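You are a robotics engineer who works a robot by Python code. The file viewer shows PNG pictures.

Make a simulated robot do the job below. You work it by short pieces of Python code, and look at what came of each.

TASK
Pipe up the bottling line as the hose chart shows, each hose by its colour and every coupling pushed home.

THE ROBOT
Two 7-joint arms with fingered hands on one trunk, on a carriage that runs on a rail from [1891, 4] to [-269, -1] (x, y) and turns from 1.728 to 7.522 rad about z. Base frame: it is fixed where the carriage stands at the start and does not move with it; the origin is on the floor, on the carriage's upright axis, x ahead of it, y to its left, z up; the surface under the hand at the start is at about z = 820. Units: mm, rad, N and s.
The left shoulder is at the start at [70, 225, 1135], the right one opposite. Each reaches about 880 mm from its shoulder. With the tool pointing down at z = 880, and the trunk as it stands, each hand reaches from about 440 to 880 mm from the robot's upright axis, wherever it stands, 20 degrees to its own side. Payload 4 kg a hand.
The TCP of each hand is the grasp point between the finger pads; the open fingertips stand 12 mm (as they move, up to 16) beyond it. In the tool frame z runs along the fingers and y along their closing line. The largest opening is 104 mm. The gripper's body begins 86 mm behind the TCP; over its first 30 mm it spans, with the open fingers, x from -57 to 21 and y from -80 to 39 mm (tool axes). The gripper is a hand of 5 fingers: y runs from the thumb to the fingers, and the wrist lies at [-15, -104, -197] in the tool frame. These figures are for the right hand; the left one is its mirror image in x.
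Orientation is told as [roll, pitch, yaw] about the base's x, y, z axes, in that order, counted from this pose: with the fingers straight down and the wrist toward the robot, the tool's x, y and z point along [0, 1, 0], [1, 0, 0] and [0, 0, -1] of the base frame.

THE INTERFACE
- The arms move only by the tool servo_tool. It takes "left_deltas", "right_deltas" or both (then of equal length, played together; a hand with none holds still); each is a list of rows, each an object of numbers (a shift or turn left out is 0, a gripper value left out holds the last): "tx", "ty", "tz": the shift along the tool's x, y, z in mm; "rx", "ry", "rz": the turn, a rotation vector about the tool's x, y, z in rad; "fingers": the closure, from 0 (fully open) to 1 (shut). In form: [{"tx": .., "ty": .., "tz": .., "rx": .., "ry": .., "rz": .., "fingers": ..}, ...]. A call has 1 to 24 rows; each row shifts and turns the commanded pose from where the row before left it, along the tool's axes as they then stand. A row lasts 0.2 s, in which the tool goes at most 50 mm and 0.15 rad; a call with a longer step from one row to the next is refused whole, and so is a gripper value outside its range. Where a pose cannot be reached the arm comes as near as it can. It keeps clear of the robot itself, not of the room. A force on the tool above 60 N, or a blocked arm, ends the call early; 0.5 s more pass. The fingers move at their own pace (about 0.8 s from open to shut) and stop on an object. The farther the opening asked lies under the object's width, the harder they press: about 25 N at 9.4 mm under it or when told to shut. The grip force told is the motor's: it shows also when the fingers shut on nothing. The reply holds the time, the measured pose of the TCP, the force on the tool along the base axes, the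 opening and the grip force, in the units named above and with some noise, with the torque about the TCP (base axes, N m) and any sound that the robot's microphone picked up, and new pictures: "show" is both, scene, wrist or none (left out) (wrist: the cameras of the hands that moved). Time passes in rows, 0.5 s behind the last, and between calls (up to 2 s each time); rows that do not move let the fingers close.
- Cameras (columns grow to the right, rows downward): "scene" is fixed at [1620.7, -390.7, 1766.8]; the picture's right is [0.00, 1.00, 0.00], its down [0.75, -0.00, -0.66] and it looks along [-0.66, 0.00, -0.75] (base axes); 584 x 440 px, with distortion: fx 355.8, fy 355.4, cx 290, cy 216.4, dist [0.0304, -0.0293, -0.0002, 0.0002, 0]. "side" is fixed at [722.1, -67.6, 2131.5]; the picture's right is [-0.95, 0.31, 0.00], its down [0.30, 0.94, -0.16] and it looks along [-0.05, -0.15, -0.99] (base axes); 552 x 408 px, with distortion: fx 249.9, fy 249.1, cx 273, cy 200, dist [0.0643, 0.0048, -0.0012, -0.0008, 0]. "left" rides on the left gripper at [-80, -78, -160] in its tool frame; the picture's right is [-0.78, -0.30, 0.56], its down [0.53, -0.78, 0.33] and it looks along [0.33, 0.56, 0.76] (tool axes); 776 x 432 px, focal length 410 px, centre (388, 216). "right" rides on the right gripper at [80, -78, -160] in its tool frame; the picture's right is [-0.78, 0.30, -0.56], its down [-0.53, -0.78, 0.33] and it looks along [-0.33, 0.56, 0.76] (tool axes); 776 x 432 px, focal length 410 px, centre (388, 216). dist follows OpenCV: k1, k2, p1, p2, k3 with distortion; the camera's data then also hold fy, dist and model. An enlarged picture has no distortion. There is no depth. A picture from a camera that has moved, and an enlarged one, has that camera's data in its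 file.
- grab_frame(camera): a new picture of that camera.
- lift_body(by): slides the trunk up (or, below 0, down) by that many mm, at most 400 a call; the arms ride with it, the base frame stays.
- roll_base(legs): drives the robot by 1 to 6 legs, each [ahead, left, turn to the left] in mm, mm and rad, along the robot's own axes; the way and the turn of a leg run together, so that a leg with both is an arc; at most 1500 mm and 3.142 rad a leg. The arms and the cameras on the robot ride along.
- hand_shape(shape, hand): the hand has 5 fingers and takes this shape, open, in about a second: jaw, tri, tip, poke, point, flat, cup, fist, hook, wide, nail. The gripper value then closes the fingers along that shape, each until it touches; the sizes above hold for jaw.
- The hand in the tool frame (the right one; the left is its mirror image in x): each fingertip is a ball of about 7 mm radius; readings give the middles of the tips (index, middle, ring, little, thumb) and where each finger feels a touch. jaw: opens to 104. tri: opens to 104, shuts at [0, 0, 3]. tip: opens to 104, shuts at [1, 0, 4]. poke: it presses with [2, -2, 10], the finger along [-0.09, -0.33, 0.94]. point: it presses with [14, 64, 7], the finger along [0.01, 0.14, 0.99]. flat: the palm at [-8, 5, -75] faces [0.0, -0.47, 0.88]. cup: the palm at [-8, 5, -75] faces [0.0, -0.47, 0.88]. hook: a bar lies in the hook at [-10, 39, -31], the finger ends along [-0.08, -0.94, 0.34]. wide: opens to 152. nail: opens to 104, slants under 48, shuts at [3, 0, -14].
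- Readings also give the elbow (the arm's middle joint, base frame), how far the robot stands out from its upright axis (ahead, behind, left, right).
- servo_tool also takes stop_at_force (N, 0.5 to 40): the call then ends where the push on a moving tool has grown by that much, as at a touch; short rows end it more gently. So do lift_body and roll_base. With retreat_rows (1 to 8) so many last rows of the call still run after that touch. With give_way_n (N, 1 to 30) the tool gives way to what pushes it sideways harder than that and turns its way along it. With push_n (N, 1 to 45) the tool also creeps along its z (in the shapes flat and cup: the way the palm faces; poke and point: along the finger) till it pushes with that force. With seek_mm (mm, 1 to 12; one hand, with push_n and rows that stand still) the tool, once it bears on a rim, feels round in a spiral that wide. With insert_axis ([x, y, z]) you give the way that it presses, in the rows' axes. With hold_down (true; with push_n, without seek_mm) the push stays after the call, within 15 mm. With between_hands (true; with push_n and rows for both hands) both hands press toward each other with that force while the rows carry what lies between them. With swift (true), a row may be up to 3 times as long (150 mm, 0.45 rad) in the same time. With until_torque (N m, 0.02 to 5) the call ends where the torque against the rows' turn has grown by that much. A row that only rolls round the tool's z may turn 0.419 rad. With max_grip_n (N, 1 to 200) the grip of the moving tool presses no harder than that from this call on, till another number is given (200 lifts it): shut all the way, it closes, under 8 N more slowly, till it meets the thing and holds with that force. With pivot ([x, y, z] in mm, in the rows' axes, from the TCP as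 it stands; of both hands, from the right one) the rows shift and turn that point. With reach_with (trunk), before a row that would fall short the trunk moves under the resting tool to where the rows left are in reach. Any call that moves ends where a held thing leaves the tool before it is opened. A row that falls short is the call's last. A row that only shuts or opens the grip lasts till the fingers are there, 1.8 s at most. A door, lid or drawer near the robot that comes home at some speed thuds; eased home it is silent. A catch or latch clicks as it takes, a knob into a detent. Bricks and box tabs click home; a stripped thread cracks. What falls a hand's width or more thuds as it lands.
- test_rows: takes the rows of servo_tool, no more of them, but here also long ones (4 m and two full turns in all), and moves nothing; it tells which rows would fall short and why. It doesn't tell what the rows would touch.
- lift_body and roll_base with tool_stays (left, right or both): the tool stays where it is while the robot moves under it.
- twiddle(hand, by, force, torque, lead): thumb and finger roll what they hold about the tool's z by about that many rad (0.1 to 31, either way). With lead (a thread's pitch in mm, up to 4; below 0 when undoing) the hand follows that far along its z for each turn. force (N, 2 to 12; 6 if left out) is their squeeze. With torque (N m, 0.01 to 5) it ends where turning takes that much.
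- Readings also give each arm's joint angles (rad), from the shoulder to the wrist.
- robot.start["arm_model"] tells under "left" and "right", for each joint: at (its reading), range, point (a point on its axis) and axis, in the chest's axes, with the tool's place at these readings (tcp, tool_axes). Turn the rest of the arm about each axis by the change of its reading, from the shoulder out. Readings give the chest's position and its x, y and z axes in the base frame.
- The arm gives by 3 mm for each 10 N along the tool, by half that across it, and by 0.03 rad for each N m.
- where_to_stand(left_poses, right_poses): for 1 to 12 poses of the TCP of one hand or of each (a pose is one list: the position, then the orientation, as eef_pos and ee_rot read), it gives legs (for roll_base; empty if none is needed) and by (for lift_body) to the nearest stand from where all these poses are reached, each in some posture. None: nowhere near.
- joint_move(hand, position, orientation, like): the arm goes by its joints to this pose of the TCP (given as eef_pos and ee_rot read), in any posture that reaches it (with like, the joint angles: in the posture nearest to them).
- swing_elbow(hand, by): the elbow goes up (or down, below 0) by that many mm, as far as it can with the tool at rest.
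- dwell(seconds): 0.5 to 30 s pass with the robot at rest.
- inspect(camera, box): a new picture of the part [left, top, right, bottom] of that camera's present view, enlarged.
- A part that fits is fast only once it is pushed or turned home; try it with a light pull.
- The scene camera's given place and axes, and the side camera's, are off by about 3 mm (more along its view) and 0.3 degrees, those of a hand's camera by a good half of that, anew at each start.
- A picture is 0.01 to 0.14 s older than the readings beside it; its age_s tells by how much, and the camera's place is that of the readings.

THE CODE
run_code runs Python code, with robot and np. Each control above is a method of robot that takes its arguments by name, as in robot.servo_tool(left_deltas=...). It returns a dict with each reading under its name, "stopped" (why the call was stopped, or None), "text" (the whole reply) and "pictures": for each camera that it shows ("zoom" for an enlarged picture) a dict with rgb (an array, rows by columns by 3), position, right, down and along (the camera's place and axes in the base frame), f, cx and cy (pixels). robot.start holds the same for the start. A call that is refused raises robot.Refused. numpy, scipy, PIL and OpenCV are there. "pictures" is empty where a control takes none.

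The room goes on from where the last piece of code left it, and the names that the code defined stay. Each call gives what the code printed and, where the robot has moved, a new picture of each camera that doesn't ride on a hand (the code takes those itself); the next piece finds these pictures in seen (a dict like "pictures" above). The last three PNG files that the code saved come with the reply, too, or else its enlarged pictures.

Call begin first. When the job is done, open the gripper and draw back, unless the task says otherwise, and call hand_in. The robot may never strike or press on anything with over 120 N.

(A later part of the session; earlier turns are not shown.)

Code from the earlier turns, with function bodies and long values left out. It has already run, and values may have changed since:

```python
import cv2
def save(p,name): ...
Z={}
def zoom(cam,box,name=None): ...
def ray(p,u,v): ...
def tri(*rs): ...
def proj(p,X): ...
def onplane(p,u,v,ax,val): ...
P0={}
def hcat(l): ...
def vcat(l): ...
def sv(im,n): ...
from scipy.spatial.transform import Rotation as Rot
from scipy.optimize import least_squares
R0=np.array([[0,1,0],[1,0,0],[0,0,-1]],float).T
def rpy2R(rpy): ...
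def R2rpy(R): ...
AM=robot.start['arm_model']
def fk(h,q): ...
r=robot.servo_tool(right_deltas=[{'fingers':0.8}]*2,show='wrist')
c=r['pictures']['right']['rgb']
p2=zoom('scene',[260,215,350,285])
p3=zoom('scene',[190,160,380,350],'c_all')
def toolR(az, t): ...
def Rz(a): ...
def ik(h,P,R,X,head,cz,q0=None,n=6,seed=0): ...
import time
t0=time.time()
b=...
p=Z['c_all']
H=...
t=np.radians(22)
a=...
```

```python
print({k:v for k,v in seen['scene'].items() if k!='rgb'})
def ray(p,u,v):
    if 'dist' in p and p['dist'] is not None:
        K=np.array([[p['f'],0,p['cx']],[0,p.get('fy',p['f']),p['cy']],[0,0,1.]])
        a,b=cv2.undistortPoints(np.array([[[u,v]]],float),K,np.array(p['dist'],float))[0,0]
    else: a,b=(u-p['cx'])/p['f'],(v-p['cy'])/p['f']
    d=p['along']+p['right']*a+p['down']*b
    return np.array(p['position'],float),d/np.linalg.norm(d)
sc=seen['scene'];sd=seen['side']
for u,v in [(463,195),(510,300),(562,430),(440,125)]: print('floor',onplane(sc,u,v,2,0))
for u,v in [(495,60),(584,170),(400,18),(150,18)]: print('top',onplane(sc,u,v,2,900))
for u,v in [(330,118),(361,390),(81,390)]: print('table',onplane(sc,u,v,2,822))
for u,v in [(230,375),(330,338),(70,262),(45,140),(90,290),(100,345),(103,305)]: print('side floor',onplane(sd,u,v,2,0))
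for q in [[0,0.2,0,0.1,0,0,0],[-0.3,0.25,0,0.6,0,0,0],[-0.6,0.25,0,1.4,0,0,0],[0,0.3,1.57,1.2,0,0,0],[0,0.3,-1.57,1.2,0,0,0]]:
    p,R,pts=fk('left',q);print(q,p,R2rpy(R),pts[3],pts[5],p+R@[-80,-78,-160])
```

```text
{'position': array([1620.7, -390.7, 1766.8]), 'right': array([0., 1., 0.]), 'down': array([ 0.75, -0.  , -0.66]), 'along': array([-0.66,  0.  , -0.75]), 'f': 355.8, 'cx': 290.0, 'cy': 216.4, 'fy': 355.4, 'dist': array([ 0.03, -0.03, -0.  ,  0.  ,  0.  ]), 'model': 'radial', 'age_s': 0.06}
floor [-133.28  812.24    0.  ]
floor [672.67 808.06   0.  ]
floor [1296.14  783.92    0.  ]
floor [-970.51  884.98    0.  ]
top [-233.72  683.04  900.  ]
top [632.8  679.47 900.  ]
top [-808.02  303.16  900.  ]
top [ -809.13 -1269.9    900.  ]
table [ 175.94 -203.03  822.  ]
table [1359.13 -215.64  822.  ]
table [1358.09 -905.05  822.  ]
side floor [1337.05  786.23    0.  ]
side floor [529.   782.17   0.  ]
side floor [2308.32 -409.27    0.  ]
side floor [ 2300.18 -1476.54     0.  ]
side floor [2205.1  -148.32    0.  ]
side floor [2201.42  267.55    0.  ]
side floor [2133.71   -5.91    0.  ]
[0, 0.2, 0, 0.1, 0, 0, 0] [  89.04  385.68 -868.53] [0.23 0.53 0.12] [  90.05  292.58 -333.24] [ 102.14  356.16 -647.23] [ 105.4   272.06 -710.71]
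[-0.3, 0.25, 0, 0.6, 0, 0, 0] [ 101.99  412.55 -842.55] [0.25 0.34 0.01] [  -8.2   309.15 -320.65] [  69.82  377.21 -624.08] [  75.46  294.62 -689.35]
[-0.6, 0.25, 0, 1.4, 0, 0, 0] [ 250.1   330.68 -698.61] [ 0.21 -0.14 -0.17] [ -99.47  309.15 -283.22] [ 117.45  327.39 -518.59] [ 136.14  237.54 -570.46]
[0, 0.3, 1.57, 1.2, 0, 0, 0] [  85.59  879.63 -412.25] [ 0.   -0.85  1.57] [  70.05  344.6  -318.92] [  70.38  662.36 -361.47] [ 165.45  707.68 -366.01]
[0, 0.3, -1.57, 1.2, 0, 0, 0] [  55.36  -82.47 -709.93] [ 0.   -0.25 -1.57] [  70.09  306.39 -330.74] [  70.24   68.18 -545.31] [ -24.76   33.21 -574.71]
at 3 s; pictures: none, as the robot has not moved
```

```python
LAST={}
def brief(r,h='right',full=False):
    global LAST
    LAST=r
    print('t',r['time_s'],'stop',r['stopped'],'pos',np.array(r[h+'_eef_pos']),'rot',np.round(r[h+'_ee_rot'],3).tolist(),'F',r[h+'_contact_force'],'mF',r.get(h+'_mean force'),'M',r[h+'_moment'],'w',r[h+'_gripper_width'],'g',r[h+'_gripper_force'])
    known=('time_s','left_','right_','trunk travel','robot x','stands out','chest ')
    for l in r['text'].split('\n'):
        if not l.startswith(known) or (full and l.startswith((h,'robot x','chest p'))) or 'touch' in l: print('   ',l)
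    return r
q0=np.array(r['left_joint angles']);q1=np.array([-0.35,0.2,0,0.6,0.3,-0.2,0.2])
for s in np.linspace(0,1,6):
    p,R,pts=fk('left',q0+(q1-q0)*s);print(p,pts[3],pts[5],p+R@[-80,-78,-160])
r=brief(robot.lift_body(by=140),full=True)
```

```text
[557.75 349.97  21.52] [232.4  520.78  46.44] [453.37 364.99 218.74] [479.97 269.96 181.62]
[669.56 327.38 -84.07] [285.62 486.84 -31.05] [551.76 367.25 101.81] [579.19 268.17  78.45]
[ 717.37  328.68 -267.51] [ 288.6   445.65 -139.8 ] [597.28 378.21 -85.46] [632.04 279.61 -99.  ]
[ 646.21  350.51 -512.13] [ 228.91  398.64 -246.2 ] [ 541.09  389.44 -318.61] [ 587.21  295.95 -334.29]
[ 409.29  367.53 -746.15] [ 115.16  347.18 -314.72] [ 348.09  384.92 -531.75] [ 399.32  298.56 -563.87]
[  23.73  346.87 -853.02] [ -25.43  292.58 -319.91] [  36.28  347.22 -629.73] [  76.76  266.06 -683.49]
t 5.3 stop None pos [ 369.5 -380.4 1294.7] rot [-0.001, -0.001, 0.001] F [0.1, 0.2, 0.4] mF None M [-0.02, 0.02, -0.01] w 20.2 g 0.0
    right_eef_pos: [369.5, -380.4, 1294.7]
    right_ee_rot: [-0.001, -0.001, 0.001]
    right_contact_force: [0.1, 0.2, 0.4]
    right_moment: [-0.02, 0.02, -0.01]
    right_gripper_width: 20.2
    right_gripper_force: 0.0
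    right_shape: tri
    right_fingertips: [[8.4, 17.9, 4.0], [-9.0, 16.6, 3.5], [-24.6, -6.8, -55.1], [-36.7, -7.8, -61.7], [-0.1, -18.2, 3.4]]
    right_joint angles: [0.929, 1.527, -0.061, 2.187, -1.477, 1.777, -2.508]
    right_elbow: [97.9, -565.3, 1280.1]
    robot x, y, heading: [-2.4, -3.1, 0.002]
    chest position: [-0.4, -0.6, 1273.0]
at 5 s; pictures: scene, side
```

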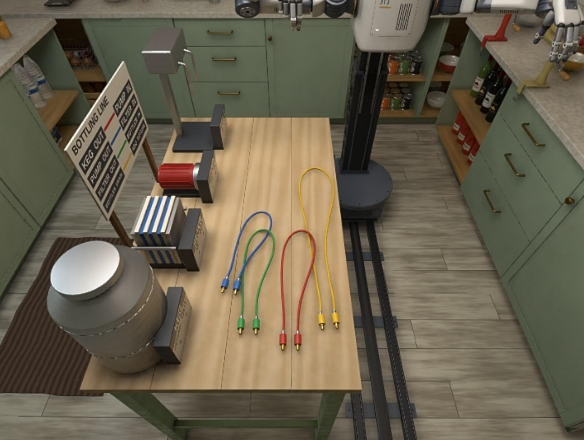

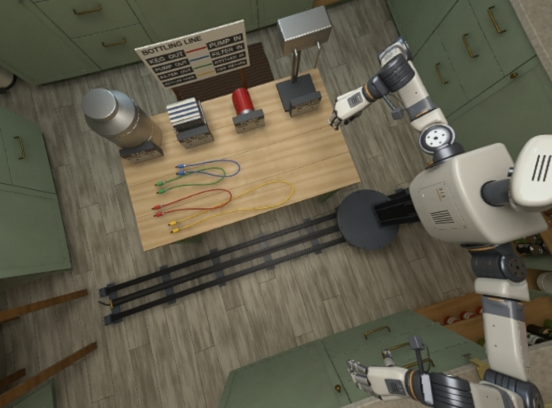

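```python
def chest(r=None):
    r=r or LAST
    return np.array(r['chest position'],float),np.array(r['chest axes'],float).T
def q2pose(h,q):
    c,C=chest();p,R,_=fk(h,q);return c+C@p,C@R
for s in [0.5,1.0]:
    q=q0+(q1-q0)*s
    p,R=q2pose('left',q)
    try:
        r=brief(robot.joint_move(hand='left',position=p.tolist(),orientation=R2rpy(R).tolist(),like=q.tolist()),'left')
        print(r['left_joint angles'],r['left_elbow'],r['stands out'])
    except robot.Refused as e: print('refused',e);break
```

```text
t 8.2 stop None pos [699.8 337.6 888.7] rot [-0.243, -0.016, 0.138] F [0.2, -0.5, 0.9] mF None M [-0.01, 0.0, 0.0] w 103.7 g 0.0
[0.726, 0.651, -0.599, 1.152, 0.848, -0.897, 0.38] [267.7, 423.8, 1078.1] [2111.0, 489.0, 499.0, 633.0]
t 11.0 stop None pos [ 24.  347.6 420.5] rot [0.103, 0.536, 0.474] F [0.0, -0.2, -0.2] mF None M [0.03, -0.04, 0.02] w 103.7 g 0.1
[-0.34, 0.213, -0.049, 0.585, 0.29, -0.19, 0.255] [-21.0, 295.7, 955.1] [2111.0, 489.0, 424.0, 634.0]
at 11 s; pictures: scene, side
```

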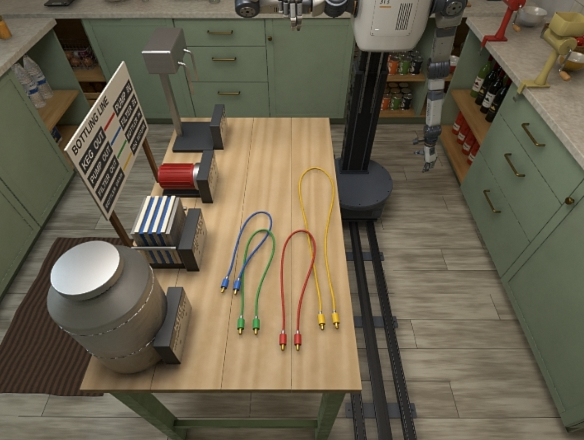

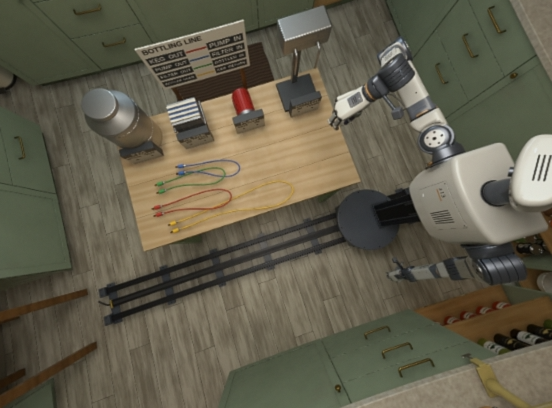

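```python
r=brief(robot.roll_base(legs=[[250,0,0],[0,0,-np.pi/2]]));print(r['robot x, y, heading'],r['stands out'],r['left_eef_pos'])
r=brief(robot.roll_base(legs=[[0,650,0]]));print(r['robot x, y, heading'],r['stands out'],r['left_eef_pos'])
```

```text
t 16.5 stop None pos [-126.3 -370.9 1296.1] rot [0.002, -0.003, -1.566] F [0.2, 0.4, -0.6] mF None M [0.02, -0.03, -0.01] w 20.2 g 0.1
[254.8, -2.8, -1.568] [426.0, 228.0, 1859.0, 742.0] [599.2, -22.4, 419.8]
t 20.5 stop None pos [ 524.3 -369.8 1295.8] rot [0.0, -0.001, -1.566] F [-0.1, -0.3, -0.7] mF None M [-0.01, 0.02, 0.01] w 20.2 g 0.0
[901.8, 5.2, -1.569] [426.0, 228.0, 1208.0, 1393.0] [1251.3, -21.4, 420.3]
at 21 s; pictures: scene, side
```

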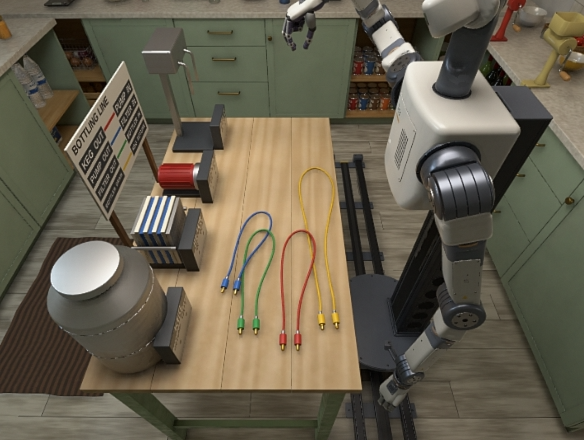

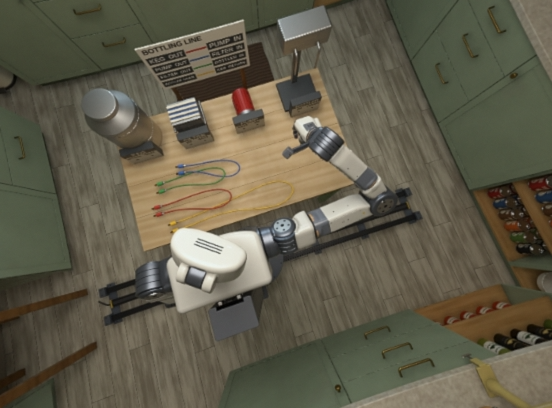

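```python
def pose(r=None):
    r=r or LAST
    return np.array(r['right_eef_pos'],float),rpy2R(r['right_ee_rot'])
def mkrows(P0,Ra,P1,Rb,step=40,rstep=0.12,n=None):
    rv=Rot.from_matrix(Ra.T@Rb).as_rotvec();d=np.array(P1,float)-P0
    n=n or max(1,int(np.ceil(max(np.linalg.norm(d)/step,np.linalg.norm(rv)/rstep))))
    rows=[];R=Ra.copy()
    for i in range(n):
        t=R.T@d/n;w=rv/n
        rows.append(dict(tx=float(t[0]),ty=float(t[1]),tz=float(t[2]),rx=float(w[0]),ry=float(w[1]),rz=float(w[2])))
        R=R@Rot.from_rotvec(w).as_matrix()
    return rows
def move(P,R=None,step=40,rstep=0.12,fingers=None,quiet=False,**kw):
    P0,Ra=pose();R=Ra if R is None else R
    rows=mkrows(P0,Ra,P,R,step,rstep)
    if fingers is not None: rows[0]['fingers']=fingers
    global LAST
    for i in range(0,len(rows),24):
        r=robot.servo_tool(right_deltas=rows[i:i+24],**kw);LAST=r
        if r['stopped']: break
    if not quiet or r['stopped']:
        brief(r);print('    q',r['right_joint angles'],'elbow',r['right_elbow'],'err',np.array(P)-pose()[0])
    return r
def hcam():
    return robot.grab_frame(camera='right')['pictures']['right']
X=LAST['robot x, y, heading'][0]
P=[480,-470,1120];R=toolR(0,0)
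sol=ik('right',P,R,X,-np.pi/2,1273,q0=[0.9,0.9,-1.2,1.6,1,-0.8,0.6],n=3)
for s in sol: print(s)
```

```text
(np.float64(0.4236387103062951), array([ 0.51,  1.68, -0.43,  2.09,  1.37, -1.03,  0.56]), array([ 337.97,  -71.51, 1307.41]))
(np.float64(0.42363752524915643), array([ 0.47,  1.69, -0.4 ,  2.09,  1.38, -1.01,  0.56]), array([ 338.35,  -71.25, 1310.93]))
(np.float64(0.20131379523855397), array([ 2.32, -0.2 ,  2.16,  2.09, -1.37, -1.03, -1.91]), array([ 728.03, -322.85, 1495.33]))
at 21 s; pictures: none, as the robot has not moved
```

```python
qa=np.array(LAST['right_joint angles']);qb=np.array([0.8,1.5,-0.7,1.95,1.3,-1.2,0.6])
for s in np.linspace(0,1,7):
    p,R=q2pose('right',qa+(qb-qa)*s);print(p)
for s in [0.33,0.66,1.0]:
    q=qa+(qb-qa)*s
    p,R=q2pose('right',q)
    try:
        r=brief(robot.joint_move(hand='right',position=p.tolist(),orientation=R2rpy(R).tolist(),like=q.tolist()))
        print(r['right_joint angles'],r['right_elbow'])
    except robot.Refused as e: print('refused',e);break
```

```text
[ 525.34 -369.34 1294.95]
[ 663.53 -378.45 1339.38]
[ 701.39 -404.75 1454.59]
[ 620.51 -496.66 1514.33]
[ 505.18 -591.45 1426.17]
[ 448.61 -594.72 1241.32]
[ 469.66 -491.55 1089.68]
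t 23.7 stop None pos [ 701.4 -403.5 1452.3] rot [1.924, 0.595, -1.286] F [0.4, 1.1, 0.8] mF None M [0.0, -0.01, -0.01] w 20.2 g 0.1
[0.379, 2.126, -0.154, 2.108, 0.461, 0.757, -2.41] [388.8, -22.8, 1446.6]
t 28.3 stop None pos [ 507.9 -588.8 1431.4] rot [-1.902, -0.047, -0.329] F [-0.1, 0.1, -0.1] mF None M [0.0, 0.0, 0.02] w 20.2 g 0.0
[0.126, 1.871, -0.007, 2.035, -0.918, -0.335, 1.058] [355.0, -74.0, 1376.9]
t 31.7 stop None pos [ 469.9 -491.9 1089.6] rot [0.041, 0.104, -1.687] F [-0.3, 0.2, -0.5] mF None M [0.01, 0.02, 0.02] w 20.2 g 0.1
[0.719, 1.487, -0.609, 1.951, 1.292, -1.218, 0.597] [342.5, -107.2, 1257.2]
at 32 s; pictures: scene, side
```

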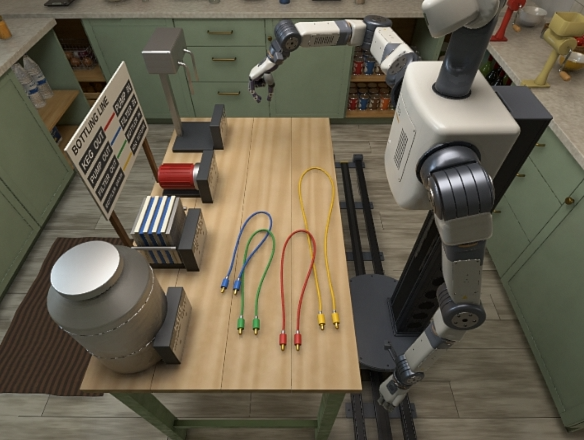

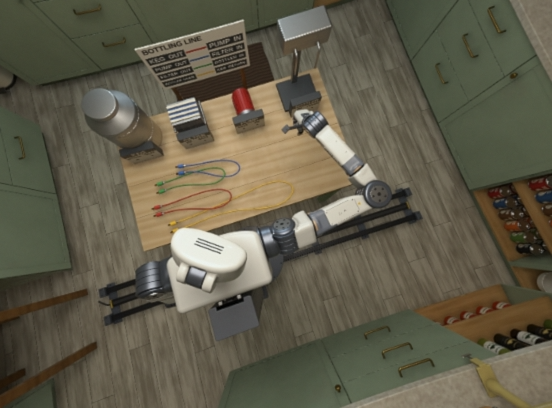

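```python
r=move([250,-520,930],toolR(np.radians(-10),np.radians(10)))
p=hcam();
def zat(cam,X,half=None,pic=None,k=6):
    pic=pic or (hcam() if cam=='right' else seen[cam])
    uv=projd(pic,X);Hh,W=pic['rgb'].shape[:2]
    w=W/k/2;h=Hh/k/2
    u=np.clip(uv[0],w,W-w);v=np.clip(uv[1],h,Hh-h)
    return zoom(cam,[int(u-w),int(v-h),int(u+w),int(v+h)])
def projd(p,X):
    d=np.array(X,float)-p['position'];c=np.array([d@p['right'],d@p['down'],d@p['along']])
    if p.get('dist') is not None:
        K=np.array([[p['f'],0,p['cx']],[0,p.get('fy',p['f']),p['cy']],[0,0,1.]])
        return cv2.projectPoints(c[None],np.zeros(3),np.zeros(3),K,np.array(p['dist'],float))[0][0,0]
    return np.array([p['cx']+p['f']*c[0]/c[2],p['cy']+p['f']*c[1]/c[2]])
PORT={k:np.array([v[0],-671,868.]) for k,v in P0.items()}
for k in PORT: print(k,projd(p,PORT[k]))
z1=zat('right',PORT['bot_in'],pic=p);z2=zat('right',PORT['bot_drain'],pic=p)
print(z1['rgb'].shape,z1['f'],proj(z1,PORT['bot_in']),proj(z2,PORT['bot_drain']))
sv(vcat([p['rgb'],hcat([z1['rgb'],z2['rgb']])]),'a.png')
```

```text
t 33.5 stop None pos [ 251.7 -521.2  930.3] rot [0.179, -0.003, -1.742] F [0.3, -0.6, -0.1] mF None M [-0.03, -0.02, 0.01] w 20.2 g 0.1
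    right joints allow a turn about the tool's z of: [2.269, -0.698]
    q [0.562, 1.354, -0.784, 1.052, 1.918, -0.714, -0.368] elbow [350.6, -128.6, 1208.2] err [-1.7  1.2 -0.3]
keg_ret [-11455.8   -4888.95]
keg_out [-6120.3 -2624.6]
fil_in [-2053.91  -898.84]
fil_out [-1452.29  -643.52]
pump_out [-464.44 -224.28]
pump_in [-251.05 -133.72]
bot_in [201.88  58.5 ]
bot_drain [307.01 103.12]
(432, 776, 3) 2462.2 [390.37 219.1 ] [391.08 216.78]
at 34 s; pictures: scene, side, a.png
```

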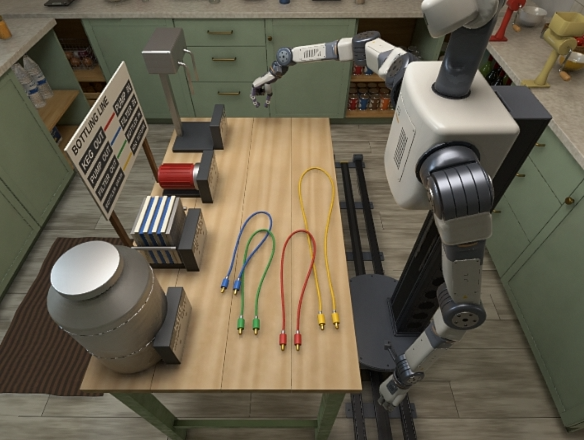

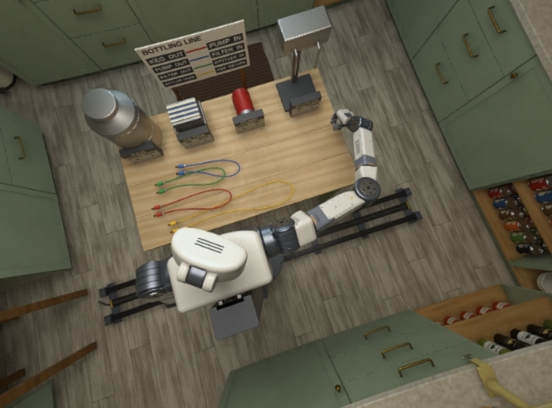

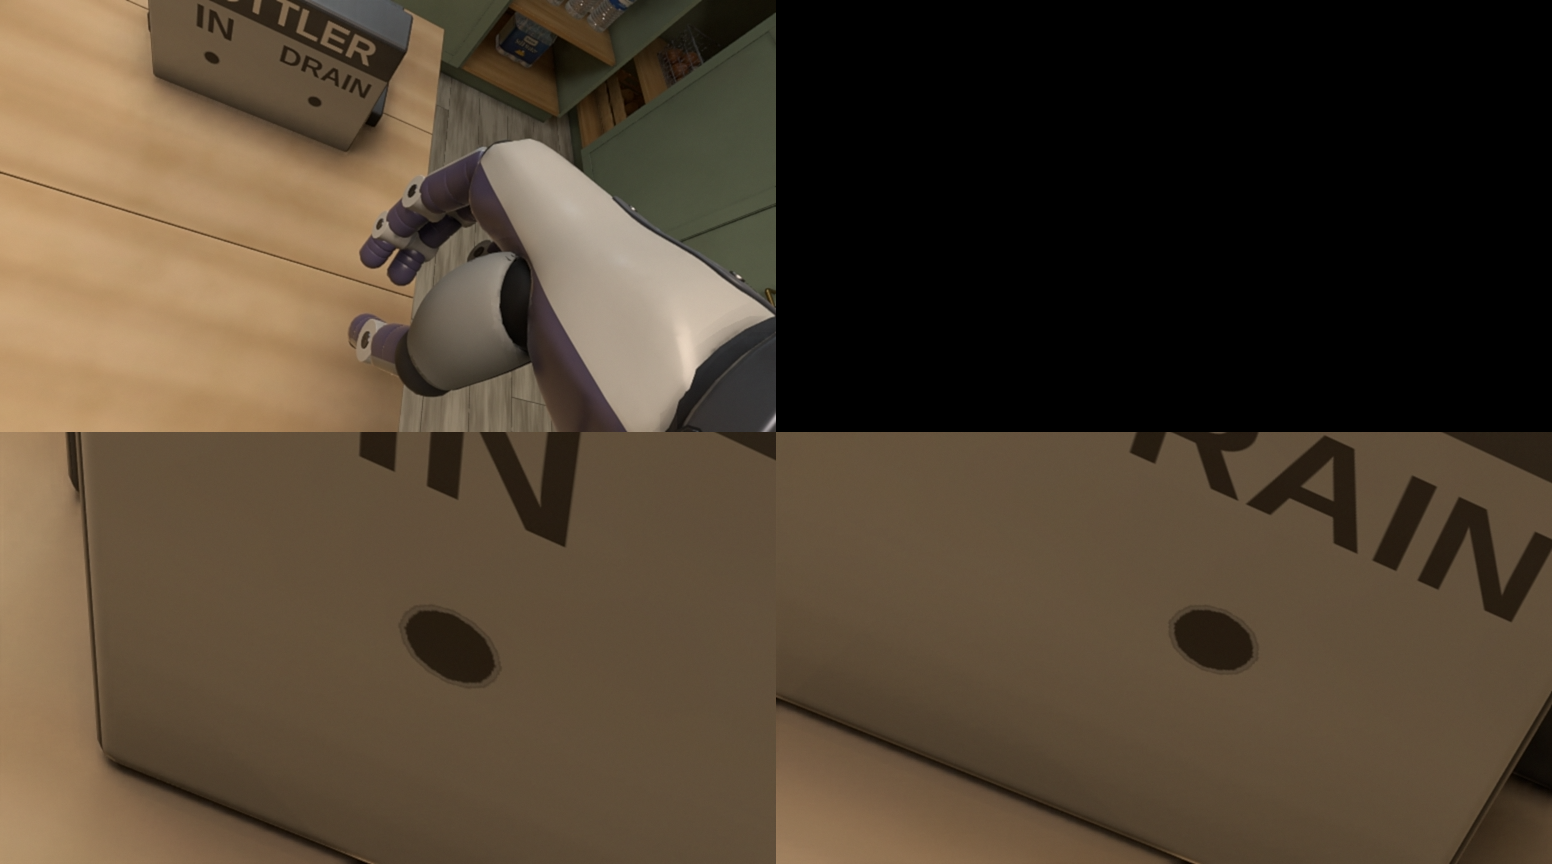

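```python
def findhole(z,X,maxd=130):
    g=cv2.GaussianBlur(z['rgb'].astype(np.float32).mean(2),(0,0),1.2)
    uv=proj(z,X);dist=np.linalg.norm(X-z['position']);rad=5*z['f']/dist
    yy,xx=np.mgrid[:g.shape[0],:g.shape[1]]
    bg=np.median(g[(xx-uv[0])**2+(yy-uv[1])**2<(3*rad)**2])
    m=(g<bg*0.62).astype(np.uint8)
    cs,_=cv2.findContours(m,cv2.RETR_EXTERNAL,cv2.CHAIN_APPROX_NONE)
    best=None
    for c in cs:
        if len(c)<20: continue
        A=cv2.contourArea(c);e=cv2.fitEllipse(c);ea=np.pi*e[1][0]*e[1][1]/4
        d=np.hypot(e[0][0]-uv[0],e[0][1]-uv[1])
        if abs(A/ea-1)<0.06 and 0.6<max(e[1])/2/rad<1.4 and d<maxd and (best is None or d<best[0]): best=(d,e,max(e[1])*dist/z['f'])
    return best
OBS=[]
def survey(keys):
    p=hcam();ims=[]
    for k in keys:
        uv=projd(p,PORT[k])
        if (PORT[k]-p['position'])@p['along']<50 or not(15<uv[0]<760 and 15<uv[1]<417): print(k,'out',uv);continue
        z=zat('right',PORT[k],pic=p);b=findhole(z,PORT[k])
        if b is None: print(k,'not found',uv);continue
        u,v=b[1][0];OBS.append(dict(k=k,u=u,v=v,cam={a:z[a] for a in z if a!='rgb'}))
        print(k,'uv',uv.round(),'dia %.1f'%b[2],'on plane',onplane(z,u,v,1,-671))
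    return p
ims=[survey(['bot_in','bot_drain'])['rgb']]
for P,az,t in [([300,-540,880],10,10),([300,-560,880],-40,20),([330,-570,880],-70,30),([330,-580,880],-90,35)]:
    r=move(P,toolR(np.radians(az),np.radians(t)))
    ims.append(survey(['bot_in','bot_drain'])['rgb'])
sv(vcat([hcat(ims[1:3]),hcat(ims[3:5])]),'a.png')
```

```text
bot_in uv [202.  59.] dia 13.0 on plane [ 378.92 -671.    872.56]
bot_drain uv [307. 103.] dia 10.6 on plane [ 305.35 -671.    872.71]
t 34.7 stop None pos [ 300.  -539.3  879.6] rot [0.167, -0.003, -1.4] F [0.0, 0.0, -0.2] mF None M [-0.02, 0.0, 0.0] w 20.2 g 0.1
    right joints allow a turn about the tool's z of: [2.443, -0.349]
    q [0.614, 1.154, -0.731, 0.869, 1.955, -0.892, -0.805] elbow [373.7, -169.0, 1161.1] err [ 0.  -0.7  0.4]
bot_in uv [360.  64.] dia 10.9 on plane [ 379.85 -671.    871.55]
bot_drain uv [450. 135.] dia 10.1 on plane [ 306.38 -671.    871.65]
t 36.7 stop None pos [ 298.5 -559.2  880.8] rot [0.352, 0.008, -2.271] F [0.3, 0.3, 0.2] mF None M [0.01, -0.02, 0.01] w 20.2 g 0.0
    right joints allow a turn about the tool's z of: [1.745, 0.0]
    q [0.606, 1.299, -0.995, 1.227, 1.248, -0.45, 0.869] elbow [356.8, -141.6, 1193.4] err [ 1.5 -0.8 -0.8]
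bot_in uv [147. 148.] dia 12.9 on plane [ 380.06 -671.    873.31]
bot_drain uv [291. 130.] dia 10.3 on plane [ 307.21 -671.    873.68]
t 38.1 stop None pos [ 330.3 -570.1  879.7] rot [0.522, -0.002, -2.793] F [-0.7, -0.6, 0.2] mF None M [0.04, 0.03, 0.0] w 20.2 g 0.0
    right joints allow a turn about the tool's z of: [2.094, -2.269]
    q [0.421, 1.232, -0.806, 1.466, 0.433, -0.759, 2.063] elbow [363.6, -136.4, 1167.0] err [-0.3  0.1  0.3]
bot_in uv [148. 258.] dia 12.5 on plane [ 382.67 -671.    872.07]
bot_drain uv [263. 171.] dia 10.2 on plane [ 309.85 -671.    872.38]
t 39.4 stop None pos [ 330.2 -580.2  879. ] rot [0.613, -0.002, 3.14] F [0.5, -0.1, -0.2] mF None M [-0.02, 0.01, 0.01] w 20.2 g 0.1
    right joints allow a turn about the tool's z of: [2.269, -1.222]
    q [0.452, 1.107, -0.777, 1.47, 0.253, -1.07, 2.402] elbow [381.4, -152.8, 1134.3] err [-0.2  0.2  1. ]
bot_in uv [149. 351.] dia 13.1 on plane [ 383.22 -671.    872.82]
bot_drain uv [234. 221.] dia 10.3 on plane [ 310.99 -671.    873.09]
at 39 s; pictures: scene, side, a.png
```

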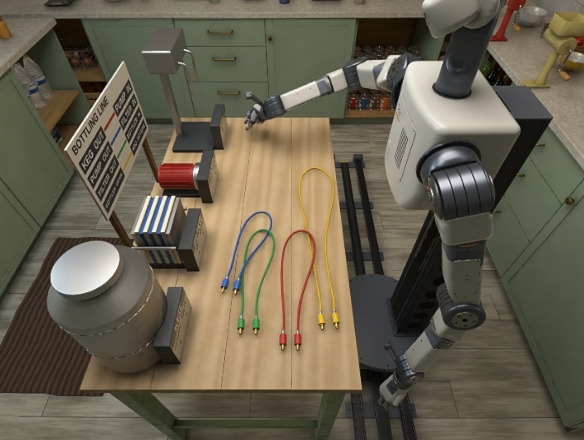

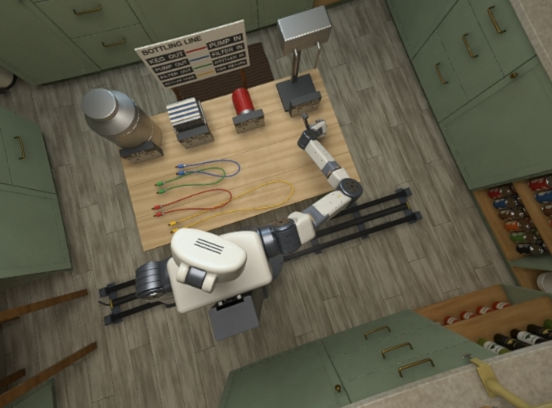

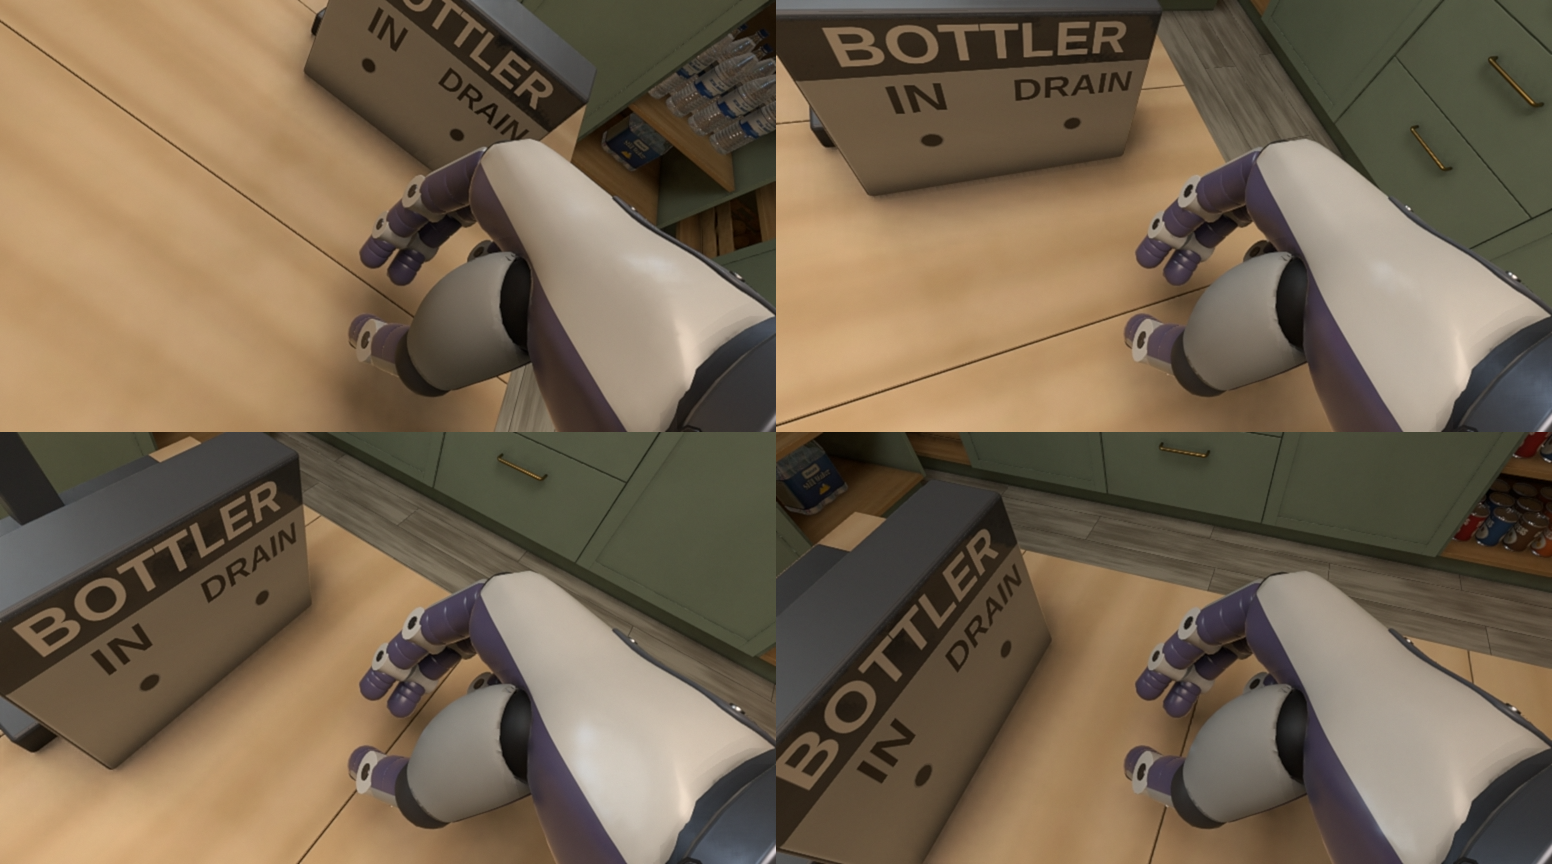

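```python
def rail(Xt,**kw):
    global LAST
    x,y,h=LAST['robot x, y, heading'];d=Xt-x
    r=robot.roll_base(legs=[[float(d*np.cos(h)),float(-d*np.sin(h)),0.0]],**kw);brief(r);print('    base',r['robot x, y, heading'],r['chest position']);return r
for k in PORT: PORT[k][2]=872; PORT[k][0]-=3
move([330,-540,930],toolR(np.radians(-70),np.radians(30)),quiet=True)
rail(1200)
def tour(x0,keys,lst):
    ims=[]
    for P,az,t in lst:
        r=move([x0+P[0],P[1],P[2]],toolR(np.radians(az),np.radians(t)))
        if r['stopped']: break
        ims.append(survey(keys)['rgb'])
    return ims
ims=tour(612,['pump_in','pump_out'],[([25,-585,880],-90,30),([0,-560,885],-45,20),([0,-540,885],5,10)])
sv(vcat([hcat(ims[:2]),ims[2]]),'a.png')
```

```text
t 43.0 stop None pos [ 626.8 -540.1  929.2] rot [0.526, 0.002, -2.786] F [-0.6, -0.2, 0.3] mF None M [-0.03, -0.03, -0.01] w 20.2 g 0.2
    base [1200.0, 0.3, -1.564] [1199.8, 1.4, 1274.5]
t 44.3 stop None pos [ 637.2 -584.9  881.7] rot [0.527, -0.001, 3.136] F [0.2, -0.1, -0.9] mF None M [0.01, 0.01, 0.01] w 20.2 g 0.0
    right joints allow a turn about the tool's z of: [2.094, -3.491]
    q [0.504, 1.059, -0.761, 1.445, 0.309, -1.166, 2.271] elbow [686.3, -167.2, 1125.3] err [-0.2 -0.1 -1.7]
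pump_in uv [242. 208.] dia 10.3 on plane [ 622.77 -671.    876.86]
pump_out uv [158. 338.] dia 13.2 on plane [ 694.26 -671.    876.45]
t 46.1 stop None pos [ 612.9 -559.5  885.3] rot [0.348, 0.006, -2.349] F [0.0, 0.6, -0.8] mF None M [0.01, 0.01, -0.01] w 20.2 g 0.0
    right joints allow a turn about the tool's z of: [1.92, -0.175]
    q [0.531, 1.299, -0.895, 1.332, 0.983, -0.536, 1.173] elbow [653.3, -135.5, 1189.6] err [-0.9 -0.5 -0.3]
pump_in uv [296. 130.] dia 10.2 on plane [ 618.43 -671.    872.1 ]
pump_out uv [156. 157.] dia 12.9 on plane [ 691.64 -671.    871.82]
t 48.2 stop None pos [ 611.4 -540.   885.4] rot [0.175, -0.001, -1.486] F [0.6, -0.4, 0.3] mF None M [0.01, -0.01, -0.02] w 20.2 g 0.0
    right joints allow a turn about the tool's z of: [2.443, -0.524]
    q [0.581, 1.21, -0.782, 1.009, 1.934, -0.775, -0.621] elbow [663.8, -157.4, 1174.6] err [ 0.6  0.  -0.4]
pump_in uv [446. 134.] dia 9.9 on plane [ 615.61 -671.    870.47]
pump_out uv [352.  69.] dia 10.7 on plane [ 689.21 -671.    870.47]
at 48 s; pictures: scene, side, a.png
```

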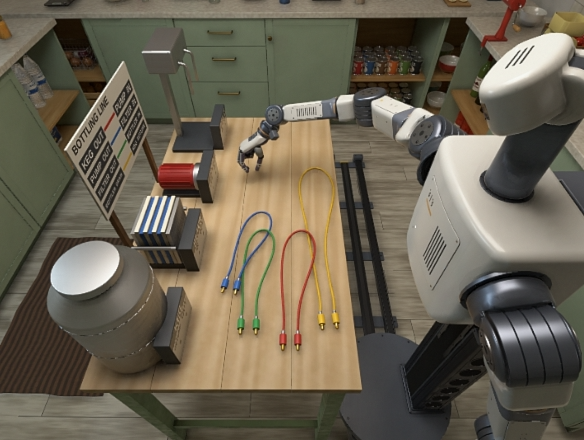

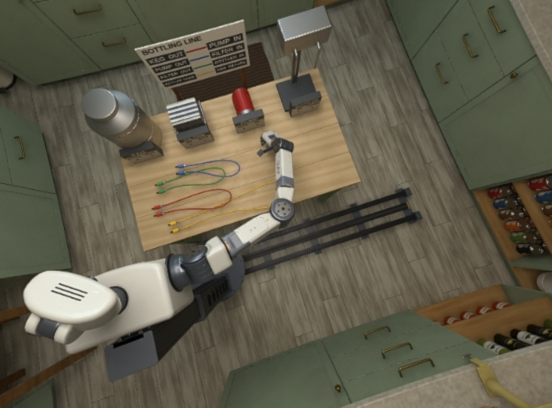

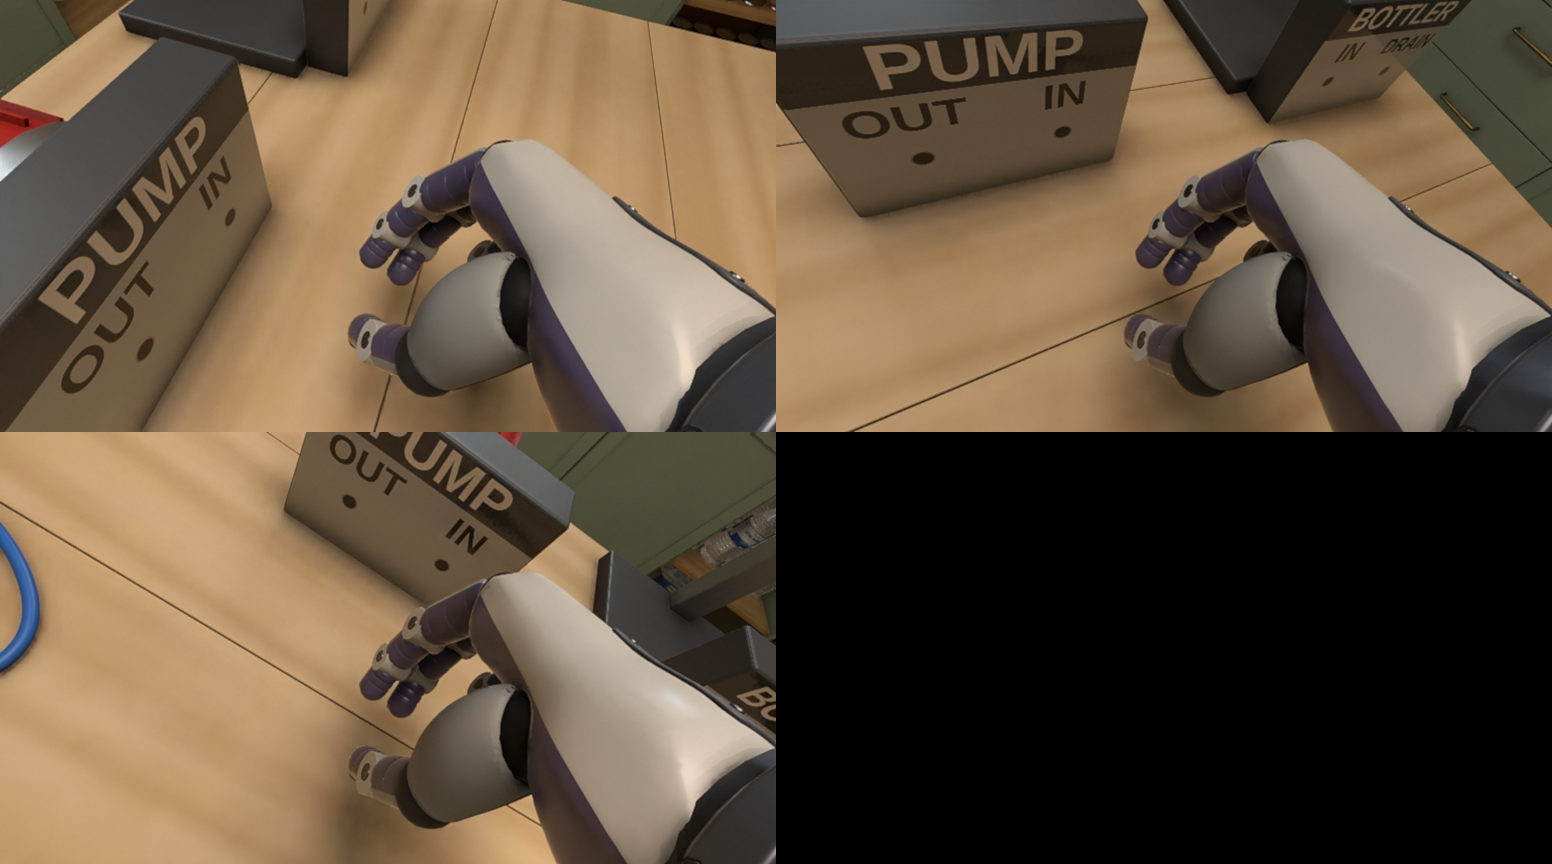

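```python
move([630,-520,940],quiet=True)
rail(1460)
ims=tour(900,['fil_in','fil_out'],[([0,-540,890],5,10),([0,-560,890],-45,20),([25,-585,885],-90,32)])
move([925,-540,940],quiet=True)
sv(vcat([hcat(ims[:2]),ims[2]]),'a.png')
def bundle(verbose=True):
    keys=sorted(set(o['k'] for o in OBS))
    def res(x):
        out=[]
        for o in OBS:
            c=corr(o['cam'],x[:6]);X=x[6+3*keys.index(o['k']):][:3]
            out+=list((proj(c,X)-[o['u'],o['v']])*np.linalg.norm(X-c['position'])/c['f']/0.4)
        return np.r_[out,x[:3]/2,x[3:6]/0.003]
    x0=np.r_[np.zeros(6),np.concatenate([PORT[k] for k in keys])]
    s=least_squares(res,x0);
    if verbose:
        print('cam',s.x[:3],np.degrees(s.x[3:6]),'rms',np.sqrt(np.mean(s.fun[:-6]**2))*0.4)
        print((s.fun[:-6]*0.4).reshape(-1,2).round(1).tolist())
    return s.x[:6],{k:s.x[6+3*i:9+3*i] for i,k in enumerate(keys)}
def corr(c,x):
    C=np.array([c['right'],c['down'],c['along']],float).T
    C2=C@Rot.from_rotvec(x[3:6]).as_matrix()
    d=dict(c);d.update(position=c['position']+C@x[:3],right=C2[:,0],down=C2[:,1],along=C2[:,2]);return d
CAL,pp=bundle();print(pp)
```

```text
t 50.8 stop None pos [ 894.4 -519.5  940.4] rot [0.172, -0.001, -1.487] F [0.4, -0.2, 0.2] mF None M [0.04, 0.02, 0.03] w 20.2 g 0.0
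    base [1463.6, 1.9, -1.561] [1466.6, 2.1, 1277.8]
t 51.7 stop None pos [ 899.9 -541.5  888. ] rot [0.178, -0.004, -1.485] F [-0.4, 0.5, -0.6] mF None M [-0.04, 0.0, 0.01] w 20.2 g 0.0
    right joints allow a turn about the tool's z of: [2.618, -0.698]
    q [0.546, 1.237, -0.777, 1.126, 1.874, -0.726, -0.504] elbow [925.1, -145.9, 1179.2] err [0.1 1.5 2. ]
fil_in uv [350.  72.] dia 10.8 on plane [ 980.7  -671.    869.64]
fil_out uv [443. 135.] dia 9.9 on plane [ 906.41 -671.    869.87]
t 53.8 stop None pos [ 899.4 -559.4  888.7] rot [0.349, -0.001, -2.356] F [0.4, -0.4, 0.4] mF None M [-0.01, -0.01, 0.04] w 20.2 g 0.0
    right joints allow a turn about the tool's z of: [1.92, -0.175]
    q [0.487, 1.3, -0.85, 1.424, 0.852, -0.586, 1.316] elbow [914.0, -129.7, 1190.5] err [ 0.6 -0.6  1.3]
fil_in uv [152. 164.] dia 13.1 on plane [ 981.08 -671.    871.51]
fil_out uv [290. 136.] dia 10.3 on plane [ 907.32 -671.    871.62]
t 55.8 stop None pos [ 925.  -584.4  886.7] rot [0.557, -0.002, -3.14] F [0.7, 0.1, 0.1] mF None M [0.05, -0.01, -0.02] w 20.2 g 0.1
    right joints allow a turn about the tool's z of: [2.443, -1.396]
    q [0.48, 1.049, -0.749, 1.52, 0.262, -1.21, 2.325] elbow [951.2, -165.0, 1121.3] err [ 0.  -0.6 -1.7]
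fil_in uv [164. 344.] dia 13.3 on plane [ 983.35 -671.    874.83]
fil_out uv [245. 217.] dia 10.4 on plane [ 911.08 -671.    875.28]
cam [-1.13 -0.08 -0.12] [ 0.02 -0.04  0.01] rms 0.37447706270009395
[[-0.1, -0.1], [0.0, -0.1], [-0.0, 0.1], [-0.1, 0.1], [-0.4, 0.7], [-0.4, 0.7], [0.1, -0.6], [0.1, -0.5], [-0.3, -0.2], [-0.2, -0.4], [-0.0, 0.2], [-0.0, -0.0], [0.6, -0.4], [0.7, -0.5], [-0.5, -0.1], [-0.9, -0.2], [0.7, 0.0], [0.6, 0.0], [-0.0, -0.1], [-0.1, -0.1], [0.1, 0.6], [0.1, 0.6]]
{'bot_drain': array([ 306.35, -678.25,  864.68]), 'bot_in': array([ 382.33, -677.72,  865.06]), 'fil_in': array([ 982.73, -678.54,  862.64]), 'fil_out': array([ 905.7 , -678.76,  862.62]), 'pump_in': array([ 615.33, -680.48,  861.27]), 'pump_out': array([ 692.74, -680.38,  861.18])}
at 57 s; pictures: scene, side, a.png
```

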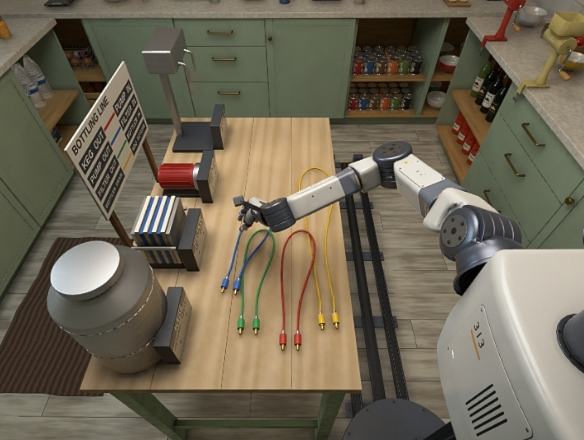

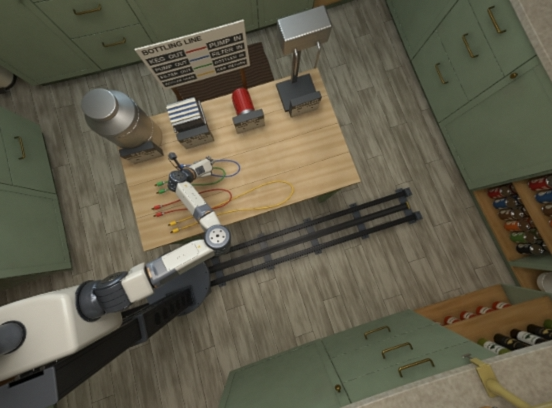

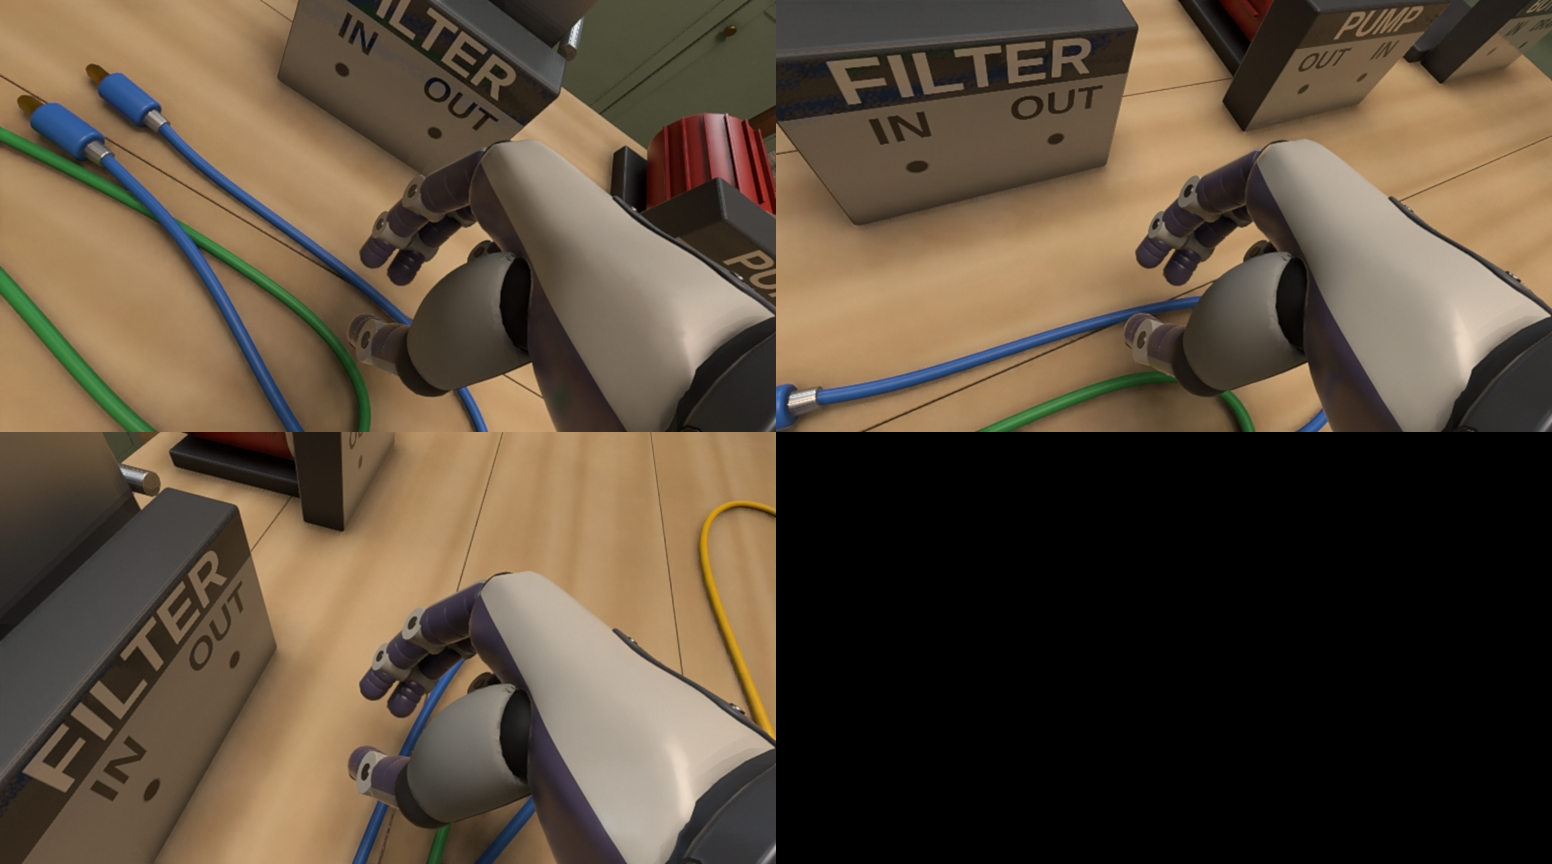

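```python
for k in pp: PORT[k]=pp[k].copy()
PORT['keg_out']=np.array([1183.,-679,862]);PORT['keg_ret']=np.array([1259.,-679,862])
rail(1690);print(LAST['left_eef_pos'],LAST['left_contact_force'])
ims=tour(1183,['keg_out','keg_ret'],[([25,-590,885],-90,32),([0,-565,890],-45,20),([0,-545,890],5,10)])
sv(vcat([hcat(ims[:2]),ims[2]]),'a.png')
CAL,pp=bundle();print(pp)
```

```text
t 59.1 stop None pos [1151.8 -540.9  939.7] rot [0.553, -0.002, -3.137] F [-0.3, -0.6, -1.7] mF None M [0.02, 0.04, -0.02] w 20.2 g 0.1
    base [1690.0, 0.7, -1.567] [1690.4, 3.1, 1275.4]
[2038.2, -20.0, 421.5] [0.2, -0.1, 0.3]
t 60.2 stop None pos [1208.8 -588.6  884.1] rot [0.561, 0.0, 3.137] F [0.0, 0.3, -0.1] mF None M [0.04, 0.0, -0.02] w 20.2 g 0.1
    right joints allow a turn about the tool's z of: [2.793, -1.571]
    q [0.482, 0.955, -0.747, 1.595, 0.183, -1.349, 2.361] elbow [1193.5, -179.1, 1100.6] err [-0.8 -1.4  0.9]
keg_out uv [245. 222.] dia 10.6 on plane [1191.7 -671.   877.1]
keg_ret uv [167. 348.] dia 13.5 on plane [1263.26 -671.    876.86]
t 62.2 stop None pos [1182.8 -565.6  890.3] rot [0.349, 0.001, -2.351] F [0.2, 0.0, -0.4] mF None M [0.02, -0.03, 0.0] w 20.2 g 0.1
    right joints allow a turn about the tool's z of: [2.269, -0.349]
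    q [0.51, 1.269, -0.867, 1.562, 0.695, -0.707, 1.494] elbow [1148.1, -135.4, 1179.3] err [ 0.2  0.6 -0.3]
keg_out uv [292. 145.] dia 10.6 on plane [1187.87 -671.    871.67]
keg_ret uv [159. 172.] dia 13.3 on plane [1261.35 -671.    871.32]
t 64.1 stop None pos [1183.6 -546.7  891.3] rot [0.177, -0.004, -1.488] F [-0.7, -0.2, -0.2] mF None M [0.0, 0.01, -0.02] w 20.2 g 0.0
    right joints allow a turn about the tool's z of: [0.0, -1.222]
    q [0.609, 1.279, -0.918, 1.332, 1.733, -0.623, -0.237] elbow [1144.9, -143.8, 1189.7] err [-0.6  1.7 -1.3]
keg_out uv [438. 145.] dia 10.3 on plane [1185.74 -671.    868.44]
keg_ret uv [347.  83.] dia 11.1 on plane [1259.83 -671.    868.16]
cam [-0.57 -0.43 -0.65] [-0.01 -0.05 -0.06] rms 0.4633177195562044
[[-0.3, 0.0], [-0.2, 0.0], [-0.2, 0.3], [-0.2, 0.3], [-0.5, 0.8], [-0.5, 0.8], [0.1, -0.7], [0.0, -0.6], [-0.4, -0.6], [-0.3, -0.7], [-0.0, -0.1], [-0.0, -0.3], [0.5, -0.4], [0.5, -0.4], [-0.7, -0.1], [-1.1, -0.1], [0.5, 0.1], [0.4, 0.1], [-0.2, 0.0], [-0.2, -0.1], [0.1, 0.3], [0.1, 0.3], [0.1, 1.2], [0.1, 1.2], [0.5, -0.2], [0.8, -0.4], [0.7, -0.3], [0.4, -0.3]]
{'bot_drain': array([ 306.33, -677.63,  865.72]), 'bot_in': array([ 382.17, -677.11,  865.97]), 'fil_in': array([ 982.6 , -677.81,  863.73]), 'fil_out': array([ 905.78, -678.01,  863.87]), 'keg_out': array([1184.6 , -679.78,  861.14]), 'keg_ret': array([1262.14, -680.1 ,  860.28]), 'pump_in': array([ 615.41, -679.77,  862.48]), 'pump_out': array([ 692.62, -679.69,  862.25])}
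at 64 s; pictures: scene, side, a.png
```

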